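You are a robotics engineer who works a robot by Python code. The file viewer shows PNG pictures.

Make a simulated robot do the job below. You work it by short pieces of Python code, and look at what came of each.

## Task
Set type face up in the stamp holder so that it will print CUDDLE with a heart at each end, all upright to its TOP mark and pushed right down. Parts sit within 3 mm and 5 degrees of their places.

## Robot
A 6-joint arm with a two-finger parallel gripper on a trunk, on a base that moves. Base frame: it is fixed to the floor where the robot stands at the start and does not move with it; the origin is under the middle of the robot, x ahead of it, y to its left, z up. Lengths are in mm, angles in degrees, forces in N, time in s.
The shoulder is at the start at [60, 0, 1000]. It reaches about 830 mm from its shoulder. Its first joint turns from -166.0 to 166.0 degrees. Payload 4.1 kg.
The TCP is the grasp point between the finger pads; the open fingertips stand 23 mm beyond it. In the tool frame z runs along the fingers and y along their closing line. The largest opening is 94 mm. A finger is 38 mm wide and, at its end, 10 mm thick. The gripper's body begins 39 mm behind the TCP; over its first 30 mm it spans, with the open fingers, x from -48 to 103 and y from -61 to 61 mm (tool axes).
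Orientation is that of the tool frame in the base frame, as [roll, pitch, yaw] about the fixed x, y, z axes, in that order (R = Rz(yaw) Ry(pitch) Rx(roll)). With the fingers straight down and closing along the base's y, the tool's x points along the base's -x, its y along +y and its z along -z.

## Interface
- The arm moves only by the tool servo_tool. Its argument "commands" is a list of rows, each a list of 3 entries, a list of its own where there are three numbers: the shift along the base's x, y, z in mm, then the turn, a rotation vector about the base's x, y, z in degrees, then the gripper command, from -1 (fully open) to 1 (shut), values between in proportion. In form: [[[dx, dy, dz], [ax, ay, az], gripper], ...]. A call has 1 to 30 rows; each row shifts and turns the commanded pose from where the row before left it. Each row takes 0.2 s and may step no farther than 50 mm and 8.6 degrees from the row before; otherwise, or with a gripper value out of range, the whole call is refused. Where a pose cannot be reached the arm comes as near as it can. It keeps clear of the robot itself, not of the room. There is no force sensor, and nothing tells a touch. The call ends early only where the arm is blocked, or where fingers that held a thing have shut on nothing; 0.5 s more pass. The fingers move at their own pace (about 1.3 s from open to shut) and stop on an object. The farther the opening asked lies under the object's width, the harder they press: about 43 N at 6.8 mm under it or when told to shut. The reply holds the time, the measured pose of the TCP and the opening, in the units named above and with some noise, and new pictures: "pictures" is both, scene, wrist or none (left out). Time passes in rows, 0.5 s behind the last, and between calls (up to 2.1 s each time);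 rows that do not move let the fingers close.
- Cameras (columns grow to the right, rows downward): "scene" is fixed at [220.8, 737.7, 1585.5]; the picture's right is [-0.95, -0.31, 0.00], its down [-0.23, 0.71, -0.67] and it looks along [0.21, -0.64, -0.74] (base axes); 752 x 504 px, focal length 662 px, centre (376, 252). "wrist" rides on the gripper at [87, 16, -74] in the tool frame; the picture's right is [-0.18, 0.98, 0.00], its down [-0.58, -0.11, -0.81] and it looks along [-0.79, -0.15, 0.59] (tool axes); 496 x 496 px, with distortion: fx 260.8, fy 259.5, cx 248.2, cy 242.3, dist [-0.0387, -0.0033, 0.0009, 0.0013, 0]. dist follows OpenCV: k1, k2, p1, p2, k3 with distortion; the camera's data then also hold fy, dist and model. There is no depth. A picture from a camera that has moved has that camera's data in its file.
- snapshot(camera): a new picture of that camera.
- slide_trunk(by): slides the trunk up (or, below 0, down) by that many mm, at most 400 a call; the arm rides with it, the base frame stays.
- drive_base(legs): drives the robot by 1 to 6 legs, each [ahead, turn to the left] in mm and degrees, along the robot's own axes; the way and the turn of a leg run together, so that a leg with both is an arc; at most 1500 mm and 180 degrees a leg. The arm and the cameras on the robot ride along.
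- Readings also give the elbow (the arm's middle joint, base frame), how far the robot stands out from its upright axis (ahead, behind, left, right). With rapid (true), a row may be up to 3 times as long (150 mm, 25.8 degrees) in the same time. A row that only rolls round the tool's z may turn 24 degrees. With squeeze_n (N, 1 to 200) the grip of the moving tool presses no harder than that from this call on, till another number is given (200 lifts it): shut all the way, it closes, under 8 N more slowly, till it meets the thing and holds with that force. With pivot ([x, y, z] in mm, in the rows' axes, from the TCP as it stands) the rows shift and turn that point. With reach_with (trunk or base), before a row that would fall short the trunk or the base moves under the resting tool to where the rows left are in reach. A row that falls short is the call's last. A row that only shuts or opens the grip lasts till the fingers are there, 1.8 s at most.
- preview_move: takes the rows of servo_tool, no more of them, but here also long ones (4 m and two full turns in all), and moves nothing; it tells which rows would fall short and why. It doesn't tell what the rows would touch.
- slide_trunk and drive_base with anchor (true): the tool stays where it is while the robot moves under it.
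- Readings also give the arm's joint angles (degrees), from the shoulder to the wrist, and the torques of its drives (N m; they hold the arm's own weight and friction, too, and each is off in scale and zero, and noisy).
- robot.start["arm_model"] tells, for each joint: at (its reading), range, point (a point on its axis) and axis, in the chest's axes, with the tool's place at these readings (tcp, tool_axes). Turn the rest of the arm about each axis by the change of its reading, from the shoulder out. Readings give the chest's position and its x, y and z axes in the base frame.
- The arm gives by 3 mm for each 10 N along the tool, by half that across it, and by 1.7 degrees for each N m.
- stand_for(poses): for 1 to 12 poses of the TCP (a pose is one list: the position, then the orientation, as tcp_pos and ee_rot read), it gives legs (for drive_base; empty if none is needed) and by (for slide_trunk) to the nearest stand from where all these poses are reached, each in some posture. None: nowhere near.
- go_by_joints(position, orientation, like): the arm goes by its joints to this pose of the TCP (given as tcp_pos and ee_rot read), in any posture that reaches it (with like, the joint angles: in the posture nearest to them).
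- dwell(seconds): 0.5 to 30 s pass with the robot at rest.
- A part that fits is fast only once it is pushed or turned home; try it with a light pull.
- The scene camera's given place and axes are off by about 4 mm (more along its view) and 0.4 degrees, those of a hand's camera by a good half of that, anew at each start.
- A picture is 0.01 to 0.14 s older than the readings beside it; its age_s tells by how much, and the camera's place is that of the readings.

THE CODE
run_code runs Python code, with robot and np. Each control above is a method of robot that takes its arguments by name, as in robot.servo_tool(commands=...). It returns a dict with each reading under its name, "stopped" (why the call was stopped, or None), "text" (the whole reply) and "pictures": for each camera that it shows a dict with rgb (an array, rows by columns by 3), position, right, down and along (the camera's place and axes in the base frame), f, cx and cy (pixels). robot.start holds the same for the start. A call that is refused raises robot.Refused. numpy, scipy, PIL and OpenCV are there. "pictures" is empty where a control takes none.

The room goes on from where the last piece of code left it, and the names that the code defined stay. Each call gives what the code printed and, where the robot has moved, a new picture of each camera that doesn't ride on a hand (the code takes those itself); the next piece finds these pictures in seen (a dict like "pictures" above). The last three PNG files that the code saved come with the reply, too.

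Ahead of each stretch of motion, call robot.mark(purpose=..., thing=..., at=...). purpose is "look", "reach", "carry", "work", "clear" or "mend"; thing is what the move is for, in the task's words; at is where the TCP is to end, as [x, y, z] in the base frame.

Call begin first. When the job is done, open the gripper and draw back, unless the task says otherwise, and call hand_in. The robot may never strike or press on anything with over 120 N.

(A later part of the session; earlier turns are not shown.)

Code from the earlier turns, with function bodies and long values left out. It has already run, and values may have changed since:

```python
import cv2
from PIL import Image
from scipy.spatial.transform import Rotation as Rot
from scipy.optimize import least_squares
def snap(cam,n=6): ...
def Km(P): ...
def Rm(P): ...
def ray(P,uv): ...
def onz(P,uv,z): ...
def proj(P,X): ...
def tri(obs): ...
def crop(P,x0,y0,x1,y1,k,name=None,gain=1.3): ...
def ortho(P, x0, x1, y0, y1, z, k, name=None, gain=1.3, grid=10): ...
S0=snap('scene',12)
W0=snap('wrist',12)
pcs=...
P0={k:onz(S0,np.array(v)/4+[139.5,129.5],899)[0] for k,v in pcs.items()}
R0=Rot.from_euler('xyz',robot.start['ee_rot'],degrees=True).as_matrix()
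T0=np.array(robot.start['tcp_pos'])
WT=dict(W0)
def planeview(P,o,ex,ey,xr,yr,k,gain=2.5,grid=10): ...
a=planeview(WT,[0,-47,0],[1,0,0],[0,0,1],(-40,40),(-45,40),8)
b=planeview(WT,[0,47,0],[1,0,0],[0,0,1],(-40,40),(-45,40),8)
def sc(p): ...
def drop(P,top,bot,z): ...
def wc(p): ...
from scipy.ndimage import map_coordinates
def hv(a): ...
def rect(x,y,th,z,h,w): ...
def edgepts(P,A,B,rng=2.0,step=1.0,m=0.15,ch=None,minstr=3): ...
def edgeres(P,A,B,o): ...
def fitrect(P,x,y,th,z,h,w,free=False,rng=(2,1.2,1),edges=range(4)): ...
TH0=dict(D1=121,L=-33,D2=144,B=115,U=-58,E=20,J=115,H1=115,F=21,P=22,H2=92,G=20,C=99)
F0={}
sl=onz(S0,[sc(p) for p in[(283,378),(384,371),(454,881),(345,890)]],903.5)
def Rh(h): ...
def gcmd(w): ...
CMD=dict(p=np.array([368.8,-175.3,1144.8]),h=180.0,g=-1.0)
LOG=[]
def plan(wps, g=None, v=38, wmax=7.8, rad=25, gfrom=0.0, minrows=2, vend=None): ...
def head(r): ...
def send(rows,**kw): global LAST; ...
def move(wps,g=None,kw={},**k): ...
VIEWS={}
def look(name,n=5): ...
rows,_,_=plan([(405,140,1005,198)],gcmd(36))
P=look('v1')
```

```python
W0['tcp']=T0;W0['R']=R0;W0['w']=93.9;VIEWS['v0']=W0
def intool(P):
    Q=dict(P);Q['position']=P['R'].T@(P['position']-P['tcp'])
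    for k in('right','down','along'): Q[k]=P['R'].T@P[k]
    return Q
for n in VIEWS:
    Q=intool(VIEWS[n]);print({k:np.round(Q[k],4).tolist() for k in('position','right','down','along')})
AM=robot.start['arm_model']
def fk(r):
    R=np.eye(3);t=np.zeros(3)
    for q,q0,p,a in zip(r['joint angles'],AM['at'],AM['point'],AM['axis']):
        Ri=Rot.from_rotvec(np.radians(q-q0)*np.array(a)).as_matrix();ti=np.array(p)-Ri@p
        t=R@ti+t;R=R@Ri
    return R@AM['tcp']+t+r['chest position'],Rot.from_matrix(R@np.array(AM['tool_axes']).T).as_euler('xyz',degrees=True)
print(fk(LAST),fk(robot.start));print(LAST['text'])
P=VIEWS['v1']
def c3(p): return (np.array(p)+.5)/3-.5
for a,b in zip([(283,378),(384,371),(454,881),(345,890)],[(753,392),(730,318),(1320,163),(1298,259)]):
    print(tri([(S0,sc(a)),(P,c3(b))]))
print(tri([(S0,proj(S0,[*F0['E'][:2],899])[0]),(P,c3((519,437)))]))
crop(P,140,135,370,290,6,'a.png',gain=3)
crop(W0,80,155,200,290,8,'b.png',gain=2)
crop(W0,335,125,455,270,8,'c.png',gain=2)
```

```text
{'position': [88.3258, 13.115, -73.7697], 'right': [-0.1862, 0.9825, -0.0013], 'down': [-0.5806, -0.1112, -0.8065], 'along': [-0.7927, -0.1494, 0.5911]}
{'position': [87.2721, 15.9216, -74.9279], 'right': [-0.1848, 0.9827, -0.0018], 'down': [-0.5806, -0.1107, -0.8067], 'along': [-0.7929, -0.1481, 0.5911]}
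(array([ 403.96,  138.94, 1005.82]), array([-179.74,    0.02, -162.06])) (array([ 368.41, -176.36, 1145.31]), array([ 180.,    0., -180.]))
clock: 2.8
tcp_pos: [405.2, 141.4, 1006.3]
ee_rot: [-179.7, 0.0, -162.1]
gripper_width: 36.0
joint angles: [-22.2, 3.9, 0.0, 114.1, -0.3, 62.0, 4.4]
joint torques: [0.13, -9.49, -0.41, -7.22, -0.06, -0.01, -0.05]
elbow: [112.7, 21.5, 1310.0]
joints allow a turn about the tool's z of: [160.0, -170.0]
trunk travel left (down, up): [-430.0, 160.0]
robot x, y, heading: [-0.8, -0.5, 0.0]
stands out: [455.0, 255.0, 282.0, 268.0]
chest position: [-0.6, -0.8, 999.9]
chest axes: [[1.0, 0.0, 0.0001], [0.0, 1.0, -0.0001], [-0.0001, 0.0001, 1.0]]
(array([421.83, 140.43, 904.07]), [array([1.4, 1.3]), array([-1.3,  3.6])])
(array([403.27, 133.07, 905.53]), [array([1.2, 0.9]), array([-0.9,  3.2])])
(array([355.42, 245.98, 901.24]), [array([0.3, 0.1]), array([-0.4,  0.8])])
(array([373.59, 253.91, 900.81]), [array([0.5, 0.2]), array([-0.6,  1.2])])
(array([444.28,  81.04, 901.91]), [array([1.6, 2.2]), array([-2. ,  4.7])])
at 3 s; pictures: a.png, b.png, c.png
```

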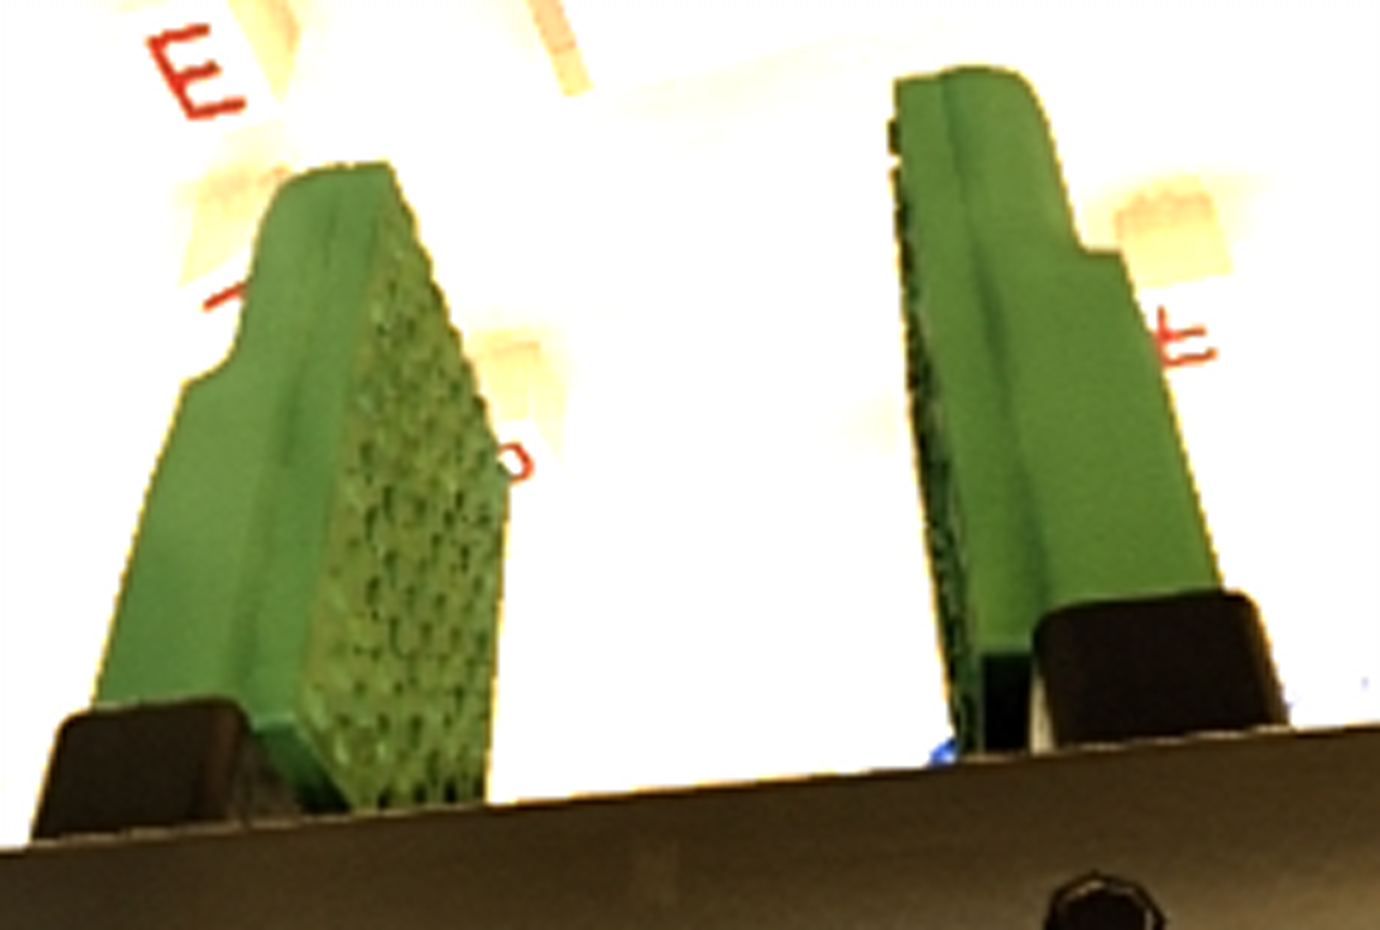

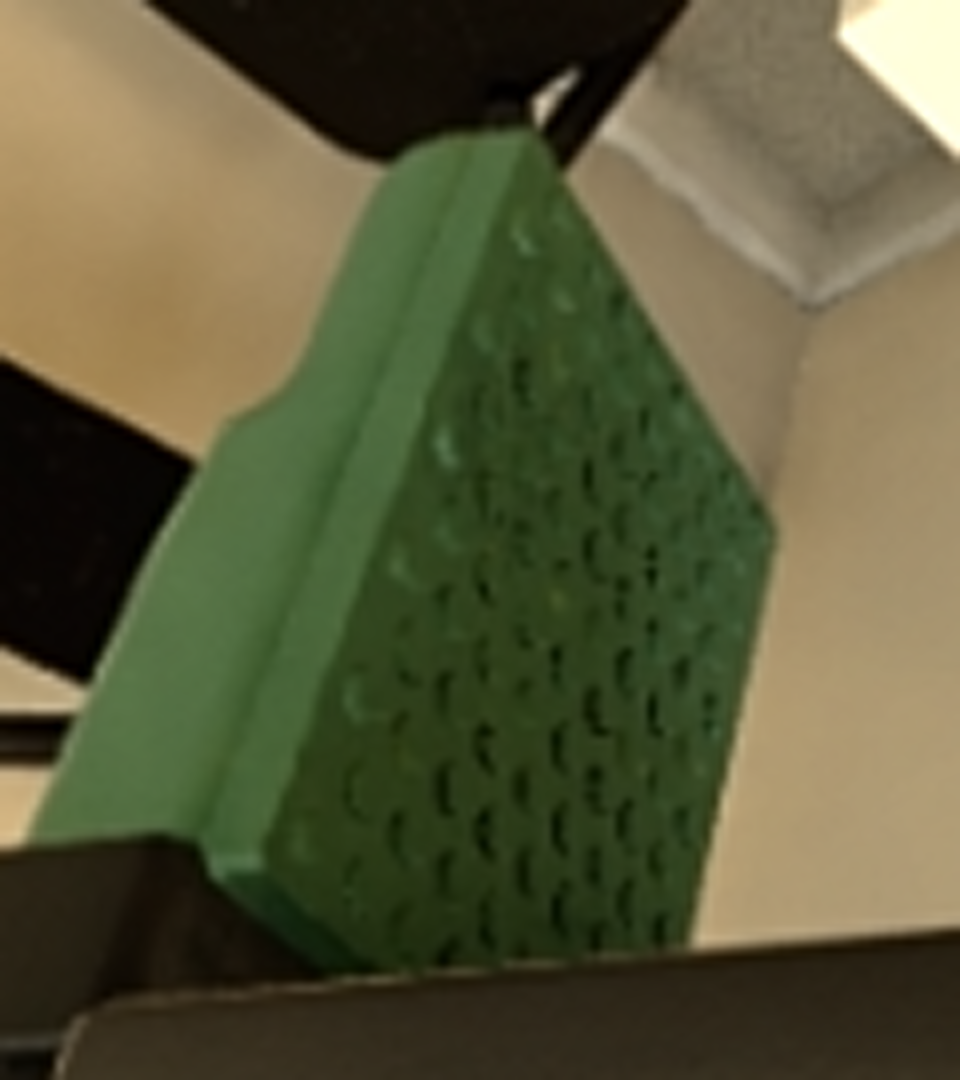

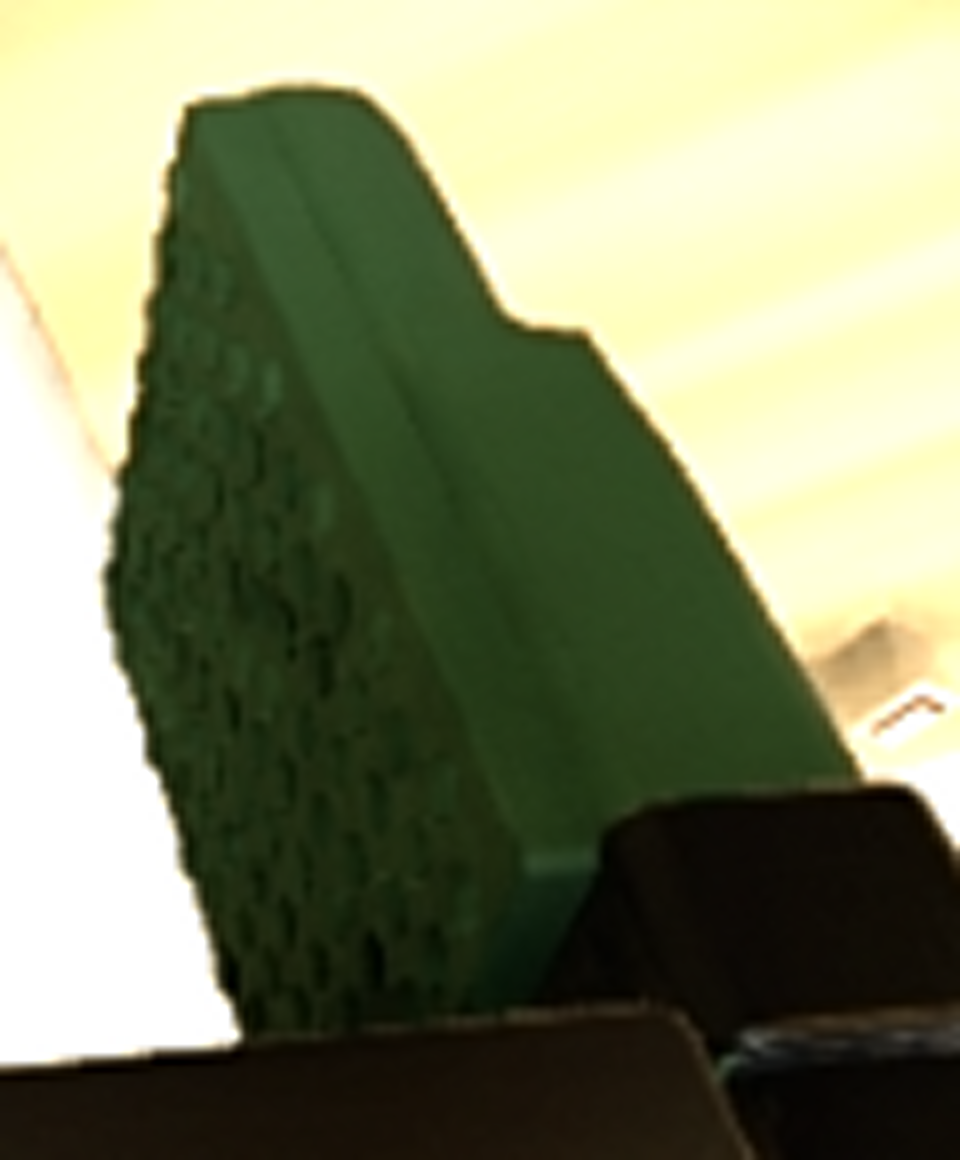

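```python
for i in range(3):
    p=robot.snapshot(camera='wrist')['pictures']['wrist'];print(p['position'],np.round(p['along'],4).tolist(),p['age_s'],np.abs(p['rgb']-VIEWS['v1']['rgb']).mean())
print(VIEWS['v1']['position'],np.round(VIEWS['v1']['along'],4).tolist())
Q0=intool(W0);RM0=Rm(Q0);TM0=np.array([87.,16.,-74.])
def mkcam(P,pos,Rc):
    Q=dict(P);Q['position']=pos;Q['right'],Q['down'],Q['along']=Rc;return Q
def cc(p,o,k): return (np.array(p)+.5)/k-.5+o
FING=[(-1,93.9,'nt',cc((529,127),(80,155),8)),(-1,93.9,'ft',cc((776,532),(80,155),8)),(-1,93.9,'nb',cc((258,868),(80,155),8)),
(1,93.9,'nt',cc((187,102),(335,125),8)),(1,93.9,'ft',cc((108,595),(335,125),8)),(1,93.9,'nb',cc((526,862),(335,125),8)),
(-1,36,'nt',cc((389,161),(140,135),6)),(-1,36,'ft',cc((509,480),(140,135),6)),(-1,36,'nb',cc((295,722),(140,135),6)),
(1,36,'nt',cc((894,77),(140,135),6)),(1,36,'nb',cc((981,652),(140,135),6))]
def fres(dt,dr,f):
    C=mkcam(W0,TM0+dt,RM0@Rot.from_rotvec(np.radians(dr)).as_matrix().T);o=[]
    for s,w,k,uv in FING:
        X=[f[2] if k[0]=='n' else -f[2],s*(w/2+f[0]),23 if k[1]=='t' else f[1]]
        o+=list(proj(C,X)[0]-uv)
    return np.array(o)
q=least_squares(lambda p:np.r_[fres(p[:3],p[3:6],p[6:])/.4,p[:3]/2.5,p[3:6]/.25,(p[8]-19)/.3],[0]*6+[0,-28,19]);print(q.x,q.fun)
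```

```text
[ 317.   127.1 1080. ] [0.8012, 0.0985, -0.5903] 0.025 9.293744309313215
[ 317.   127.1 1080. ] [0.8012, 0.0985, -0.5903] 0.025 3.2497756243496365
[ 317.   127.1 1080. ] [0.8012, 0.0985, -0.5903] 0.025 2.404533580471731
[ 317.   127.1 1080. ] [0.8012, 0.0985, -0.5903]
[ -0.45  -1.8   -2.1    0.18  -0.09  -0.06   0.96 -28.09  18.43] [-0.1   1.12  0.05 -0.48  0.57 -0.17 -0.21 -0.6  -0.56  0.78  0.48  0.85
 -0.71 -0.97  0.87  0.18 -0.5   0.06 -0.57  0.33  0.4  -0.93 -0.18 -0.72
 -0.84  0.71 -0.34 -0.23 -1.89]
at 3 s; pictures: none, as the robot has not moved
```

```python
def rv(d): return Rot.from_rotvec(np.radians(d)).as_matrix()
def toolpose0(P):
    R=Rm(P).T@RM0; return P['position']-R@TM0,R
PAR={'wc':np.array([-.45,-1.8,-2.1,0,0,0]),'sc':np.zeros(6),'f':np.array([.96,-28.1,18.4]),'z':np.array([879.,903.5,8.,20.]),
     'hold':np.array([390,192.8,23.2]),'dim':np.array([20.6,129,48,156,20,16.])}
for k in F0: PAR['p'+k]=F0[k].copy()
def toolpose(n,A=None):
    A=A or PAR;t,R=toolpose0(VIEWS[n]);d=A.get('v'+n,np.zeros(6));return t+d[:3],rv(d[3:])@R
def cam(n,A=None):
    A=A or PAR
    if n[0]=='S': P=VIEWS[n];return mkcam(P,P['position']+A['sc'][:3],Rm(P)@rv(A['sc'][3:]).T)
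    t,R=toolpose(n,A);return mkcam(VIEWS[n],t+R@(TM0+A['wc'][:3]),RM0@rv(A['wc'][3:]).T@R.T)
def tcam(n,A=None):
    A=A or PAR;return mkcam(VIEWS[n],TM0+A['wc'][:3],RM0@rv(A['wc'][3:]).T)
VIEWS['S0']=S0
def shape(o,A=None):
    A=A or PAR;z=A['z'];d=A['dim']
    if o=='slot': return rect(*A['hold'],z[1],d[0],d[1])
    if o=='floor': return rect(*A['hold'],z[1]-z[2],d[0],d[1])
    if o=='outer': return rect(*A['hold'],z[1],d[2],d[3])
    if o[0]=='_': return rect(*A['p'+o[1:]],z[0],d[4],d[5])
    return rect(*A['p'+o],z[0]+z[3],d[4],d[5])
PTS=[];EDG={}
def nearest(n,o,uv):
    i=int(np.argmin(np.linalg.norm(proj(cam(n),shape(o))-uv,axis=1)));PTS.append((n,o,i,np.array(uv)))
for b in [(753,392),(730,318),(1320,163),(1298,259)]: nearest('v1','slot',c3(b))
for b in [(657,277),(720,450),(1347,300),(1405,72)]: nearest('v1','outer',c3(b))
PTS.append(('v1','E',-1,c3((519,437))));PTS.append(('v1','P',-1,c3((1266,651))))
for k,b in [('E',(946,163)),('U',(924,229)),('B',(965,265)),('D2',(966,412)),('L',(897,426))]: PTS.append(('v0',k,-1,np.array(b)/2-.5))
def measure(n,o,edges=range(4),rng=1.2,**k):
    P=VIEWS[n];C=cam(n);c=shape(o)
    for i in edges:
        e=edgepts(C,c[i],c[(i+1)%4],rng,**k)
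        if len(e)>=3: EDG[(n,o,i)]=e
        else: EDG.pop((n,o,i),None)
    P['spl']=C['spl']
for o in ['slot','outer']+[k for k in F0 if k!='B']: measure('S0',o,rng=.9)
PTS.append(('S0','B',-1,np.array(pcs['B'])/4+[139.5,129.5]))
PS=(.6,.08)
def BA(show=True):
    used={k[0] for k in EDG}|{p[0] for p in PTS}
    for n in used:
        if n[0]!='S': PAR.setdefault('v'+n,np.zeros(6))
    keys=list(PAR);sz=np.cumsum([0]+[len(PAR[k]) for k in keys])
    un=lambda p:{k:p[sz[i]:sz[i+1]] for i,k in enumerate(keys)}
    def res(p):
        A=un(p);C={n:cam(n,A) for n in used};r=[fres(A['wc'][:3],A['wc'][3:],A['f'])/.4,A['wc'][:3]/2.5,A['wc'][3:]/.3,A['sc'][:3]/6,A['sc'][3:]/.45,[(A['f'][2]-19)/.5],(A['z'][2:]-[8,20])/.4]
        for k in A:
            if k[0]=='v': r+=[A[k][:3]/PS[0],A[k][3:]/PS[1]]
            if k[0]=='p': r+=[(A[k]-F0[k[1:]])/30]
        for n,o,i,uv in PTS:
            c=shape(o,A);r.append((proj(C[n],c[i] if i>=0 else c.mean(0))[0]-uv)/.7)
        sh={}
        for (n,o,i),e in EDG.items():
            if o not in sh: sh[o]=shape(o,A)
            c=sh[o];r.append(edgeres(C[n],c[i],c[(i+1)%4],e)/(.25*max(1,np.sqrt(len(e)/4))))
        return np.concatenate(r)
    q=least_squares(res,np.concatenate([PAR[k] for k in keys]),loss='soft_l1',f_scale=1.5,x_scale='jac',max_nfev=15)
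    PAR.update({k:v.copy() for k,v in un(q.x).items()});sd=un(np.sqrt(np.diag(np.linalg.pinv(q.jac.T@q.jac))))
    if show:
        print('rms',np.sqrt(np.mean(q.fun**2)))
        for k in keys: print(k,PAR[k],'+-',sd[k])
def overlay(n,objs,box,k,name,gain=1.2,extra=[]):
    im=crop(VIEWS[n],*box,k,gain=gain).copy();C=cam(n)
    for c in [shape(o) for o in objs]+list(extra):
        for i in range(len(c)):
            X=c[i]+(c[(i+1)%len(c)]-c[i])*np.linspace(0,1,20)[:,None]
            uv=(proj(C,X)-box[:2]+.5)*k-.5
            cv2.polylines(im,[np.round(uv*8).astype(np.int32)],False,(0,120,255),1,cv2.LINE_AA,3)
    if name: Image.fromarray(im).save(name)
    return im
import time;t=time.time()
BA(False)
for o in['slot','outer','E']: measure('v1',o,rng=1.5)
for o in['E','U','B']: measure('v0',o,rng=1.0)
BA();print(time.time()-t)
overlay('v1',['slot','outer','floor','E','_E','P','_P','H2','_H2','F','_F','U'],(130,0,496,250),4,'a.png');
```

```text
rms 0.5278390613373257
wc [-0.55 -1.75 -2.06  0.23 -0.06 -0.07] +- [0.38 0.23 0.45 0.08 0.15 0.1 ]
sc [  8.15  -0.52 -11.01  -0.04   0.52   0.18] +- [3.01 3.52 4.1  0.19 0.2  0.15]
f [  0.95 -28.07  18.38] +- [0.13 0.26 0.13]
z [870.44 894.18   8.    20.  ] +- [1.16 1.07 0.4  0.4 ]
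hold [393.08 194.56  23.43] +- [0.83 0.78 0.14]
dim [ 20.26 128.29  47.77 155.24  19.35  15.17] +- [0.15 0.59 0.26 0.71 0.1  0.1 ]
pD1 [706.79  22.75 122.27] +- [1.96 1.27 2.12]
pL [702.26 144.42 -34.88] +- [1.94 1.18 1.48]
pD2 [689.96 203.29 144.41] +- [1.91 1.23 1.44]
pB [526.96 123.27 117.48] +- [1.2  0.8  1.79]
pU [494.47  81.97 -51.78] +- [1.1  0.67 1.01]
pE [451.59  78.07  20.2 ] +- [0.98 0.62 0.78]
pJ [550.54 230.6  116.  ] +- [1.35 1.06 1.3 ]
pH1 [517.59 211.1  113.51] +- [1.22 0.97 1.31]
pF [479.59 232.18  22.18] +- [1.1  1.02 1.56]
pP [503.21 339.89  22.7 ] +- [1.29 1.4  1.44]
pH2 [397.98 320.32  92.88] +- [0.96 1.31 1.14]
pG [408.35 396.34  19.41] +- [1.09 1.6  1.17]
pC [407.98 441.08  99.17] +- [1.16 1.78 1.08]
vv1 [ 0.18  0.08  0.03 -0.07 -0.    0.04] +- [0.54 0.57 0.56 0.09 0.08 0.08]
vv0 [-0.25 -0.09  0.04  0.01 -0.02 -0.01] +- [0.55 0.58 0.56 0.07 0.08 0.08]
15.113702058792114
at 3 s; pictures: a.png
```

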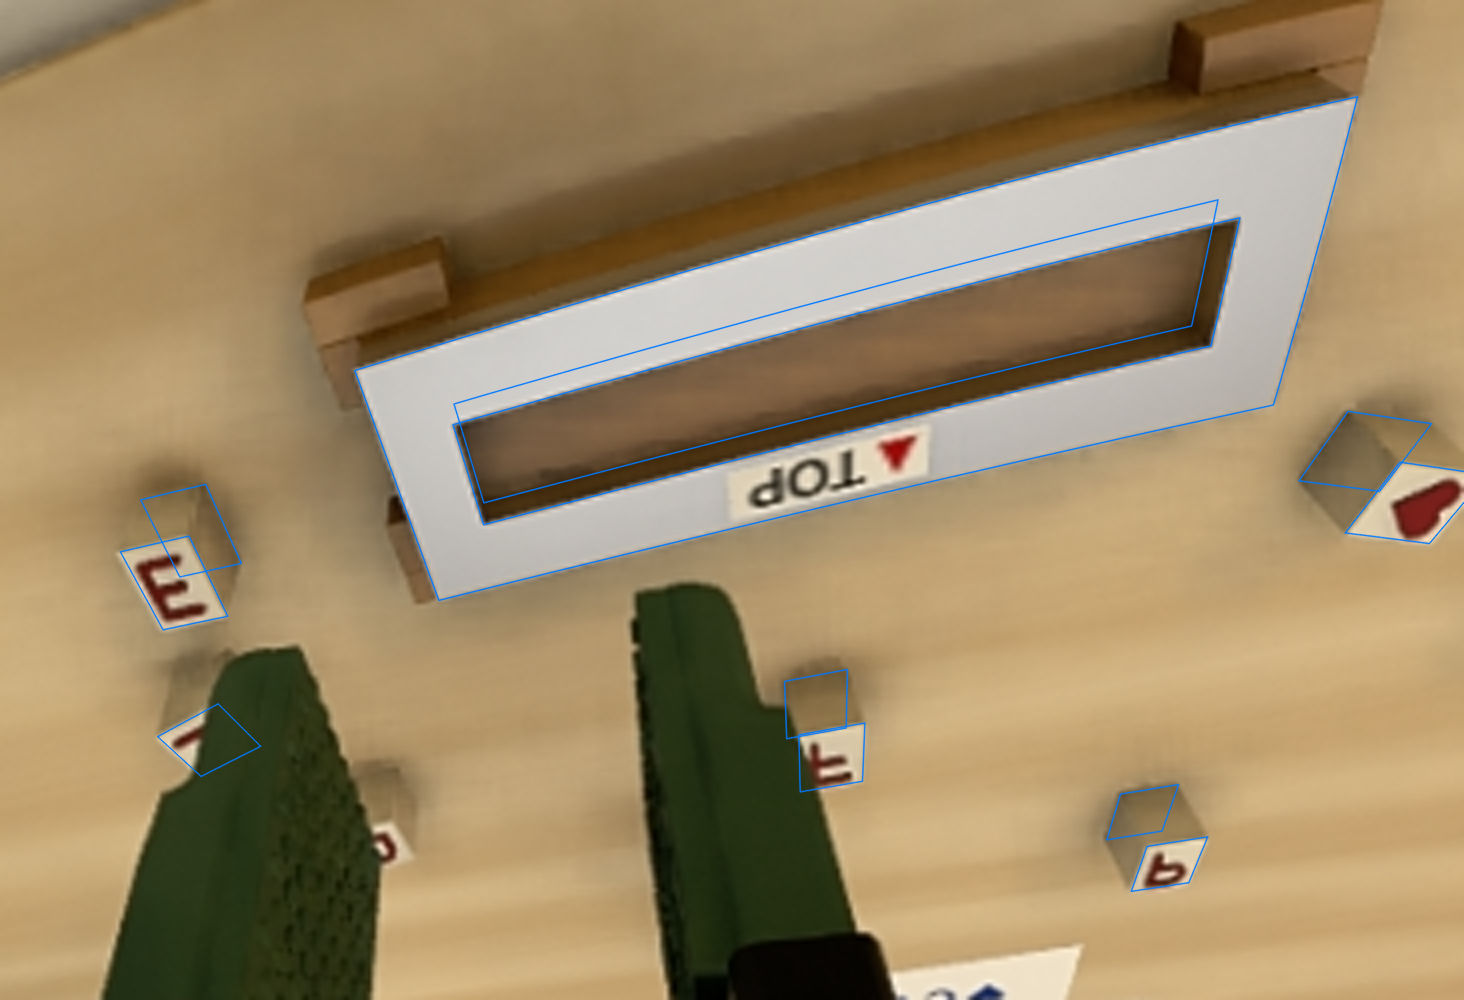

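```python
def grasp_pose(k,off,z):
    x,y,th=PAR['p'+k];h=th+90;p=np.array([x,y,z])-off*hv(h);return (*p,h)
g=grasp_pose('H1',6,928)
robot.mark(purpose='reach',thing='heart type piece',at=[g[0],g[1],904])
move([(g[0]-8,g[1]-5,955,g[3]),g])
P=look('v2');print(toolpose0(P)[0],fk(LAST))
overlay('v2',['H1','_H1','F','_F','J','_J','B'],(100,0,496,300),4,'a.png');
```

```text
t 4.7 cmd [523.09 213.49 928.  ] 203.51 tcp [525.7, 212.2, 927.2] [180.0, -0.3, -156.3] h 203.70 w 36.0 stop None 
   q [-24.5, 33.2, 0.0, 86.8, 0.0, 60.2, 0.8] tq [-0.41, -16.83, -0.37, -6.72, -0.12, 0.01, -0.03] chest [-0.4, -0.7, 999.9]
[524.73 213.06 926.14] (array([524.1, 211. , 927.3]), array([-180. ,   -0.2, -156.3]))
at 5 s; pictures: scene, a.png
```

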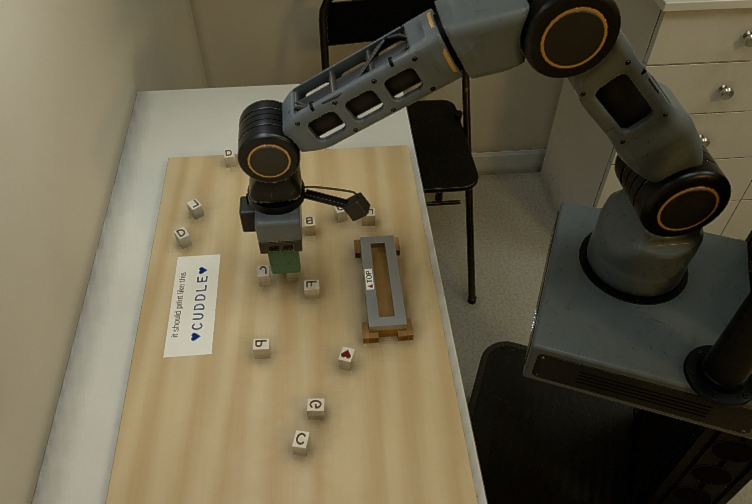

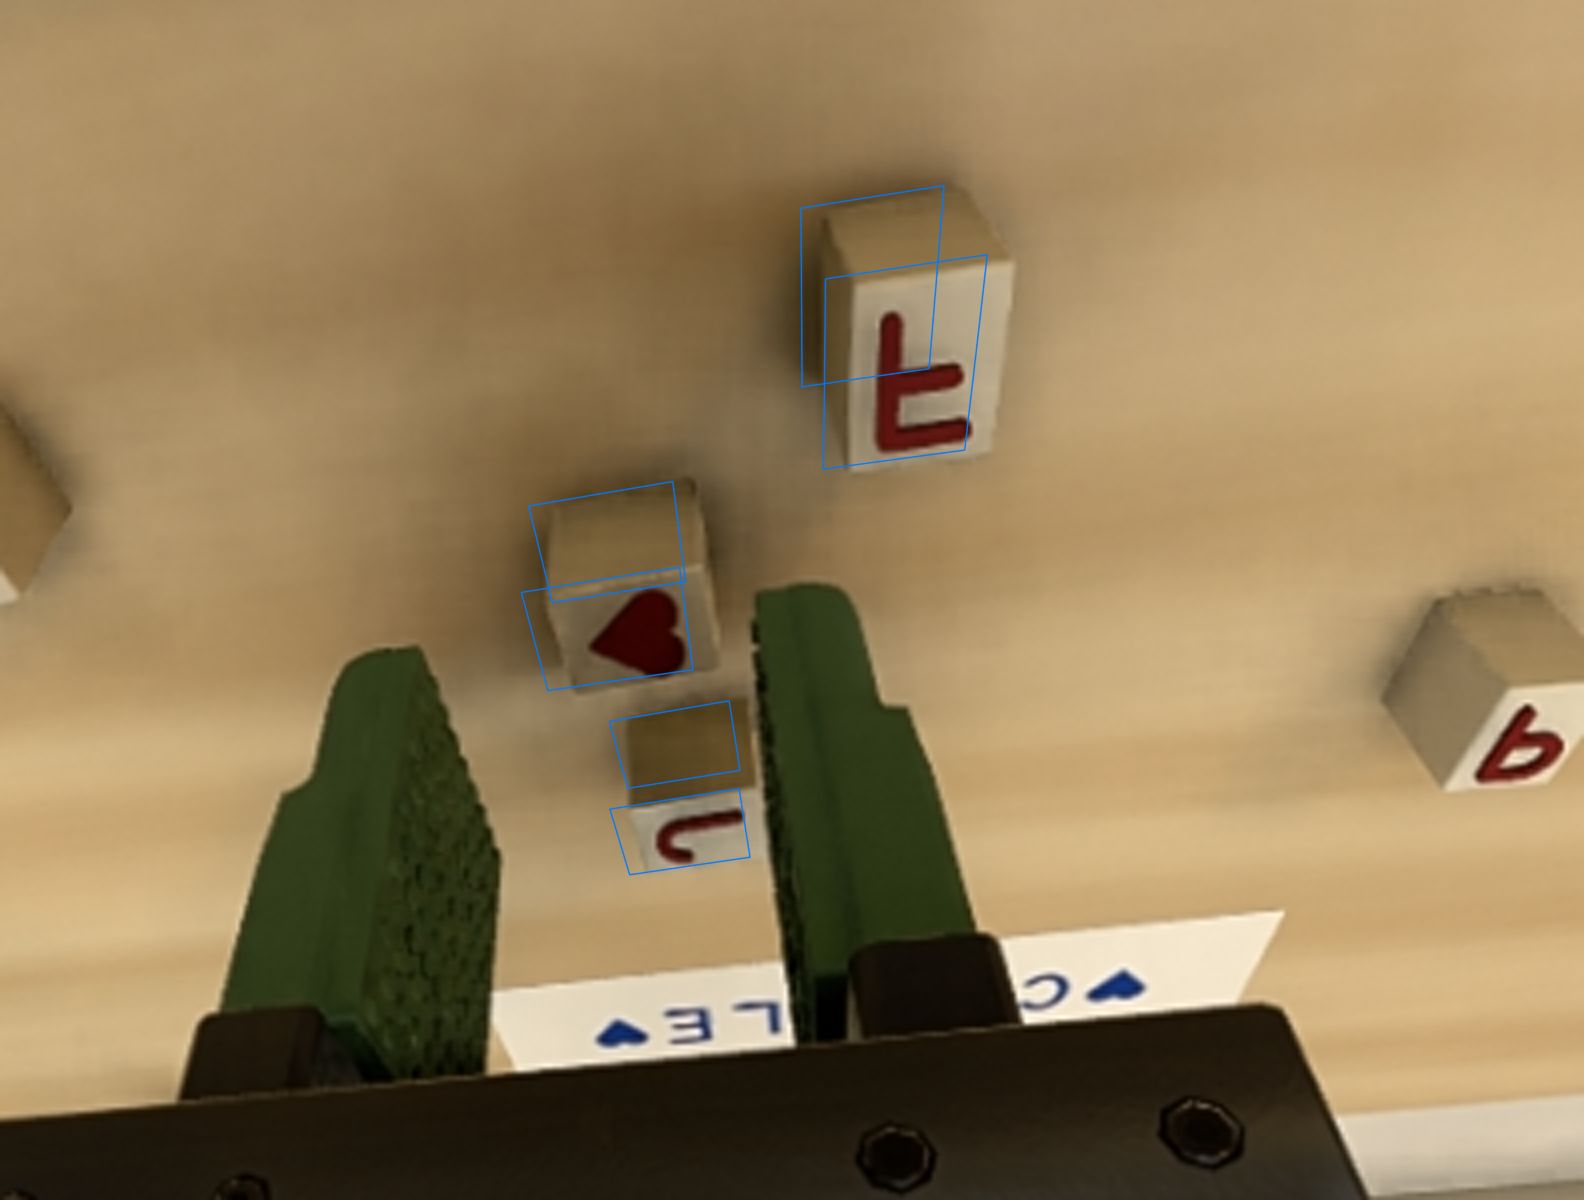

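```python
VIEWS['v0']['r']=robot.start;VIEWS['v1']['r']=LOG[0][2];VIEWS['v2']['r']=LOG[1][2]
toolposeC=toolpose0
def toolpose0(P):
    if 'fk' not in P:
        r=dict(P['r']);r['chest position']=[-.5,-.8,r['chest position'][2]];t,e=fk(r);P['fk']=(t,Rot.from_euler('xyz',e,degrees=True).as_matrix())
    return P['fk']
_look=look
def look(name,n=5):
    P=_look(name,n);P['r']=LAST;return P
def c4(p): return cc(p,(100,0),4)
for b in[(853,284),(1014,260),(990,453),(850,472)]: nearest('v2','F',c4(b))
for b in[(548,593),(711,566),(720,668),(574,692)]: nearest('v2','H1',c4(b))
for b in[(1507,689),(1448,791)]: nearest('v2','P',c4(b))
BA(False)
for o in['F','H1']: measure('v2',o,rng=1.2,minstr=1.5)
measure('v2','J',[0],rng=1.2);measure('v1','P',rng=1);measure('v1','H2',[0,1],rng=1)
for b in[(824,217),(962,190)]: nearest('v2','_F',c4(b))
for b in[(553,503),(694,479)]: nearest('v2','_H1',c4(b))
nearest('v2','_P',c4((1383,699)))
BA()
for n in['v0','v1','v2']: print(n,toolpose(n)[0],toolposeC(VIEWS[n])[0],VIEWS[n]['tcp'])
overlay('v2',['H1','_H1','F','_F','J','_J','B'],(210,30,370,230),7,'a.png');crop(VIEWS['v2'],210,30,370,230,7,'b.png');
```

```text
rms 0.5827643343419528
wc [-0.37 -2.   -1.95  0.16 -0.15 -0.17] +- [0.36 0.2  0.42 0.07 0.11 0.09]
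sc [ 7.19  1.37 -8.93 -0.04  0.61  0.29] +- [2.42 2.33 3.09 0.13 0.16 0.12]
f [  0.94 -28.03  18.42] +- [0.13 0.26 0.13]
z [870.21 894.11   8.    20.46] +- [0.91 0.8  0.4  0.34]
hold [392.41 195.29  23.58] +- [0.57 0.51 0.13]
dim [ 20.3  128.47  47.88 155.46  19.49  15.36] +- [0.13 0.45 0.19 0.54 0.08 0.07]
pD1 [706.73  24.41 122.57] +- [1.36 1.04 2.14]
pL [701.98 146.23 -34.65] +- [1.31 0.84 1.47]
pD2 [689.58 205.14 144.51] +- [1.28 0.82 1.42]
pB [526.78 124.55 117.57] +- [0.79 0.59 1.79]
pU [494.13  82.93 -51.78] +- [0.73 0.5  1.  ]
pE [451.14  78.91  20.5 ] +- [0.66 0.48 0.77]
pJ [549.87 232.04 116.83] +- [0.87 0.64 0.99]
pH1 [516.96 212.64 113.81] +- [0.77 0.54 0.52]
pF [479.09 233.24  22.52] +- [0.68 0.57 0.36]
pP [502.42 341.4   23.  ] +- [0.81 0.85 0.85]
pH2 [397.02 321.57  93.1 ] +- [0.65 0.79 0.91]
pG [407.28 397.79  19.65] +- [0.75 1.   1.15]
pC [406.82 442.63  99.28] +- [0.81 1.13 1.07]
vv1 [ 0.29 -0.34  0.31 -0.12 -0.01  0.01] +- [0.48 0.46 0.49 0.1  0.07 0.07]
vv0 [-0.76  0.28  0.08  0.04  0.02  0.05] +- [0.7  0.59 0.55 0.08 0.08 0.08]
vv2 [ 0.25  0.01 -0.33  0.05 -0.03  0.01] +- [0.51 0.49 0.48 0.08 0.08 0.07]
v0 [ 367.64 -175.98 1145.39] [ 368.73 -175.08 1145.23] [ 369.  -175.  1144.3]
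v1 [ 404.35  138.6  1006.13] [ 404.84  138.09 1006.08] [ 405.2  141.4 1006.3]
v2 [524.25 210.91 926.97] [524.73 213.06 926.14] [525.7 212.2 927.2]
at 5 s; pictures: a.png, b.png
```

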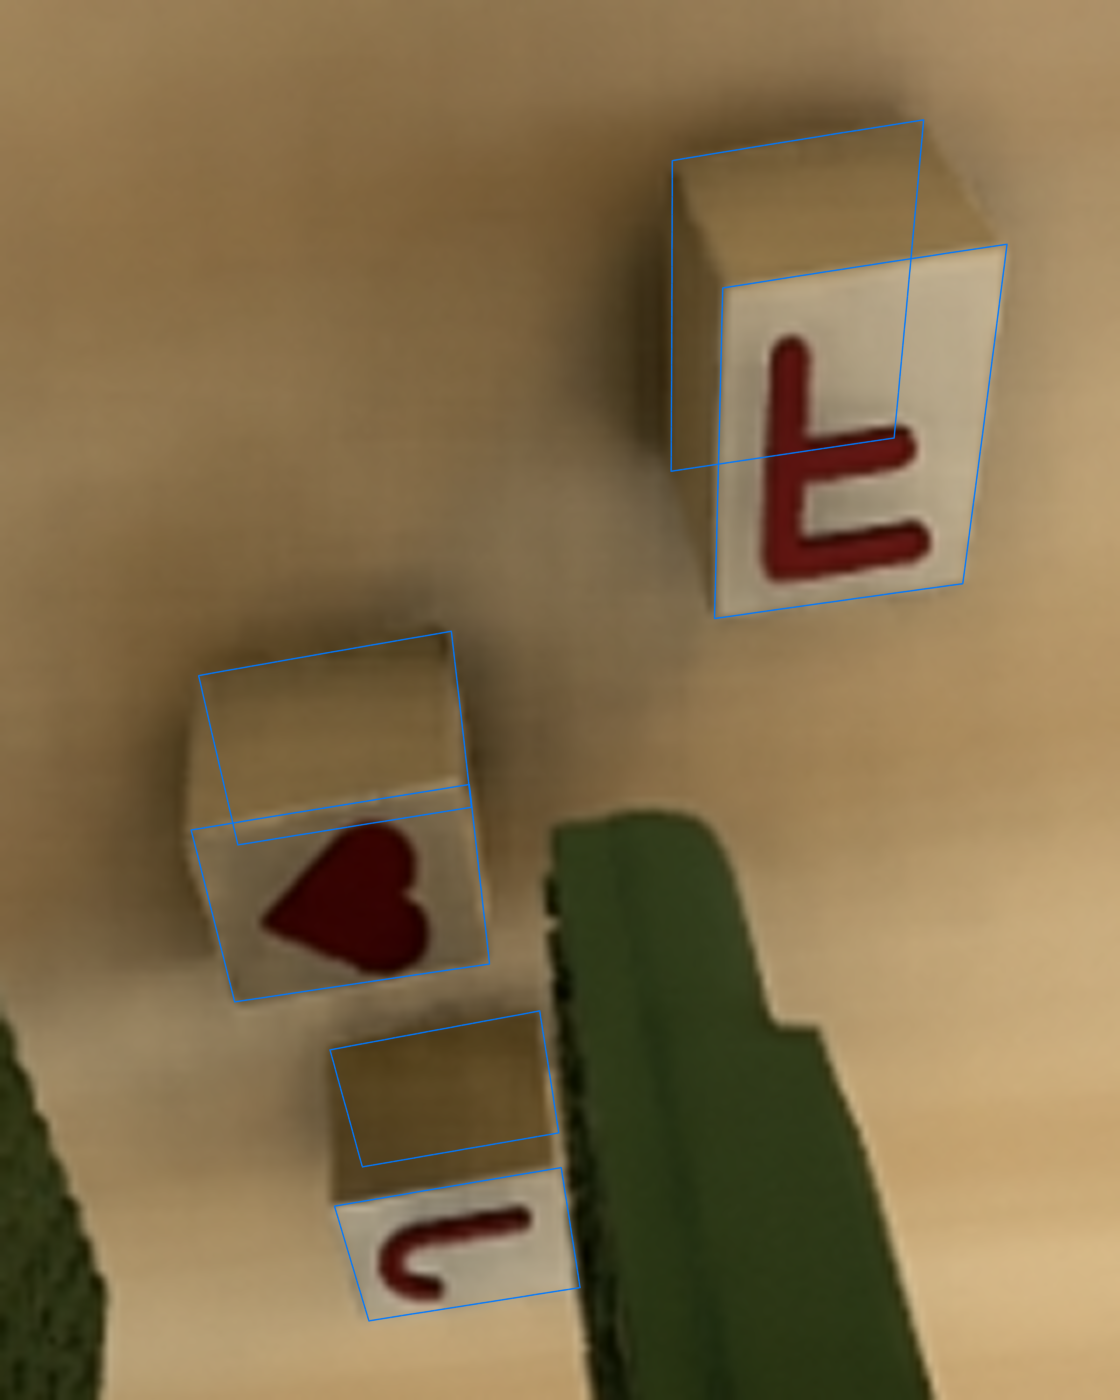

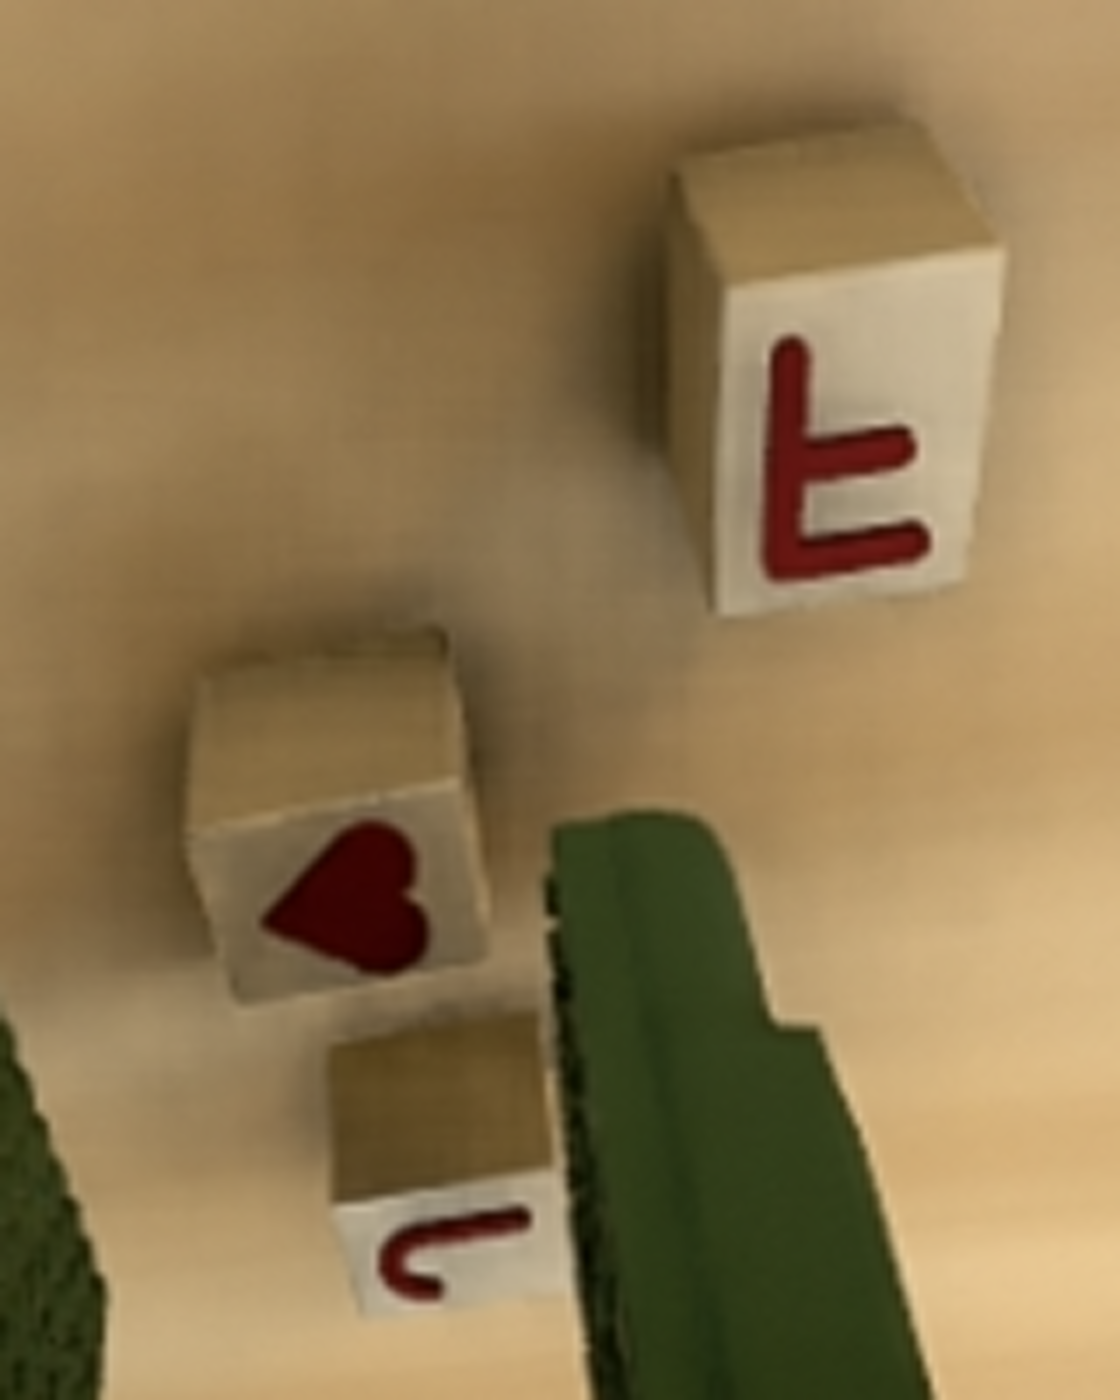

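```python
def thead(R): return np.degrees(np.arctan2(R[1,0],R[0,0]))%360
def rel_target(n,goal):
    t,R=toolpose(n);c,h=VIEWS[n]['cmd']
    return (*(c+np.array(goal[:3])-t),h+(goal[3]-thead(R)+180)%360-180)
def locate(n,spec,rngs=(3,1.5,1),minstr=1.5,sig=(.8,.08),show=True):
    # fit only this view's pose to known shapes
    PAR.setdefault('v'+n,np.zeros(6))
    for r in rngs:
        for o,e in spec: measure(n,o,e,rng=r,minstr=minstr)
        def res(p):
            A=dict(PAR);A['v'+n]=p;C=cam(n,A);rr=[p[:3]/sig[0],p[3:]/sig[1]]
            for (m,o,i),e in EDG.items():
                if m==n: c=shape(o,A);rr.append(edgeres(C,c[i],c[(i+1)%4],e)/(.25*max(1,np.sqrt(len(e)/4))))
            return np.concatenate(rr)
        q=least_squares(res,PAR['v'+n],loss='soft_l1');PAR['v'+n]=q.x
    if show: print(n,'d',q.x,'rms %.2f'%np.sqrt(np.mean(q.fun**2)),'tcp',toolpose(n)[0],'fk-cmd',toolpose0(VIEWS[n])[0]-VIEWS[n]['cmd'][0])
def piece_in_tool(n,k):
    t,R=toolpose(n);return R.T@(shape('_'+k).mean(0)-t),(PAR['p'+k][2]+90-thead(R)+180)%360-180
g=rel_target('v2',grasp_pose('H1',6,903.8))
move([g],v=10)
P=look('v3');locate('v3',[('F',range(4)),('H1',[0,2])]);print(piece_in_tool('v3','H1'))
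overlay('v3',['H1','_H1','F','_F','J','_J'],(150,20,400,270),5,'a.png');
```

```text
t 5.8 cmd [521.29 217.65 904.83] 203.61 tcp [521.8, 217.3, 904.5] [-179.9, -0.2, -156.3] h 203.70 w 36.0 stop None 
   q [-25.2, 34.9, 0.0, 88.0, -0.1, 57.2, 1.6] tq [-0.36, -16.47, -0.45, -6.64, -0.13, 0.02, 0.02] chest [-0.5, -0.7, 999.9]
v3 d [ 0.04  0.29 -0.96  0.04  0.01 -0.11] rms 0.41 tcp [521.57 216.64 904.77] fk-cmd [ 0.24 -1.3   0.9 ]
(array([ 5.77, -1.8 , 34.57]), np.float64(0.26737421034263775))
at 6 s; pictures: scene, a.png
```

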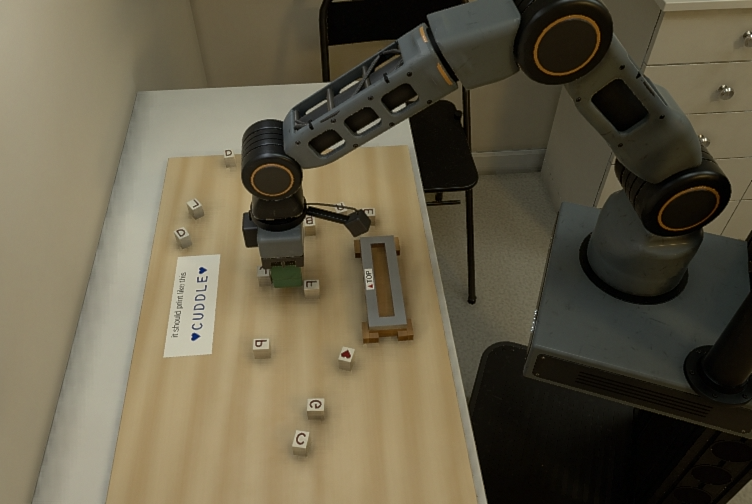

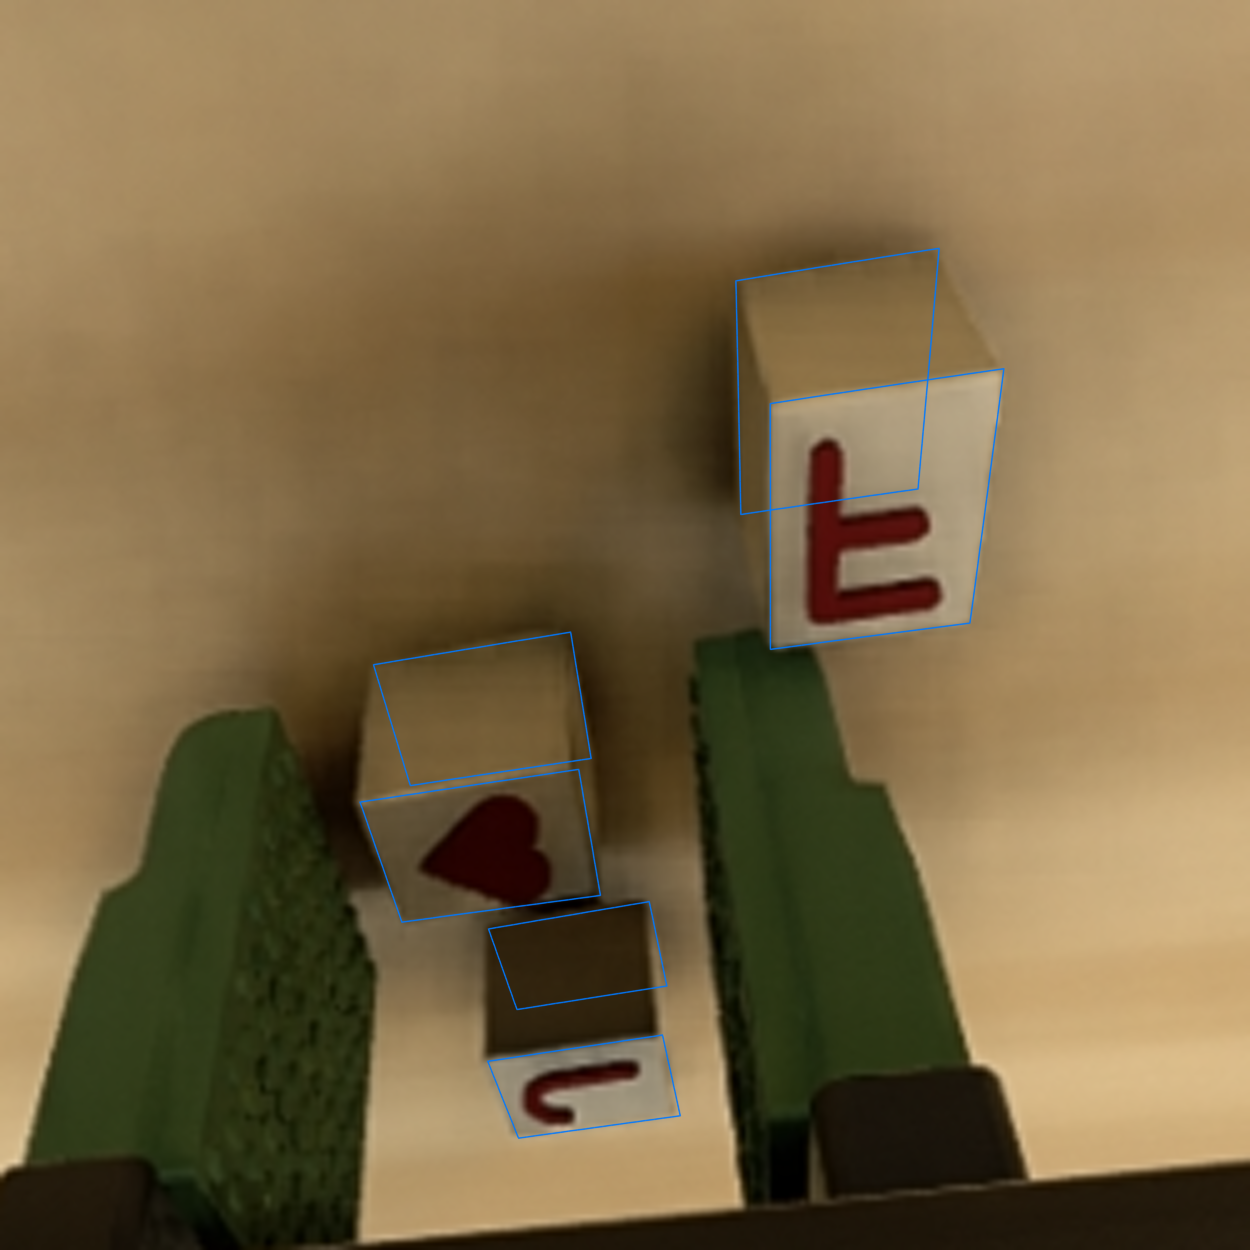

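```python
def slotpt(s,u,z):
    x,y,th=PAR['hold'];return np.array([x,y,z])+hv(th+90)*s+hv(th)*u
def slotco(X):
    x,y,th=PAR['hold'];d=np.array(X)-[x,y,PAR['z'][1]];return np.array([d@hv(th+90),d@hv(th),d[2]])
def place_pose(s,u,dz,pt,dth=0):
    h=PAR['hold'][2]+90-dth;return (*(slotpt(s,u,PAR['z'][1]+dz)-Rh(h)@np.array(pt)),h)
send([[[0,0,0],[0,0,0],1.0]])
P=look('v4');locate('v4',[('F',range(4))])
g=place_pose(54.5,0,5,[5.8,0,34.6])
robot.mark(purpose='carry',thing='heart type piece',at=[g[0],g[1],g[2]-13])
move([(*CMD['p'][:2],955,CMD['h']),(g[0],g[1],955,g[3]),g])
P=look('v5');locate('v5',[('outer',[0])]);
overlay('v5',['slot','outer','floor'],(100,0,400,280),5,'a.png');crop(VIEWS['v4'],150,20,400,270,4,'b.png');
```

```text
t 6.8 cmd [521.29 217.65 904.83] 203.61 tcp [521.7, 217.4, 904.5] [-179.9, -0.2, -156.3] h 203.70 w 18.5 stop None 
   q [-25.2, 34.9, 0.0, 88.0, -0.1, 57.2, 1.6] tq [-0.18, -16.32, -0.45, -6.81, -0.14, 0.1, 0.0] chest [-0.5, -0.8, 999.9]
v4 d [-1.49 -0.47  3.45  0.01 -1.99  0.01] rms 2.52 tcp [520.05 215.88 909.18] fk-cmd [ 0.24 -1.3   0.9 ]
t 10.5 cmd [372.93 239.92 933.71] 113.58 tcp [373.9, 240.0, 935.9] [179.9, -0.1, 113.7] h 113.70 w 18.5 stop None 
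   q [-37.2, 13.8, 0.0, 114.9, 0.1, 51.2, 103.5] tq [-0.57, -10.86, -0.45, -6.54, -0.18, 0.04, 0.04] chest [-0.6, -0.8, 999.9]
v5 d [ 0.12 -0.29  0.14 -0.    0.01  0.02] rms 0.19 tcp [374.48 238.22 935.31] fk-cmd [ 1.43 -1.41  1.45]
at 10 s; pictures: scene, a.png, b.png
```

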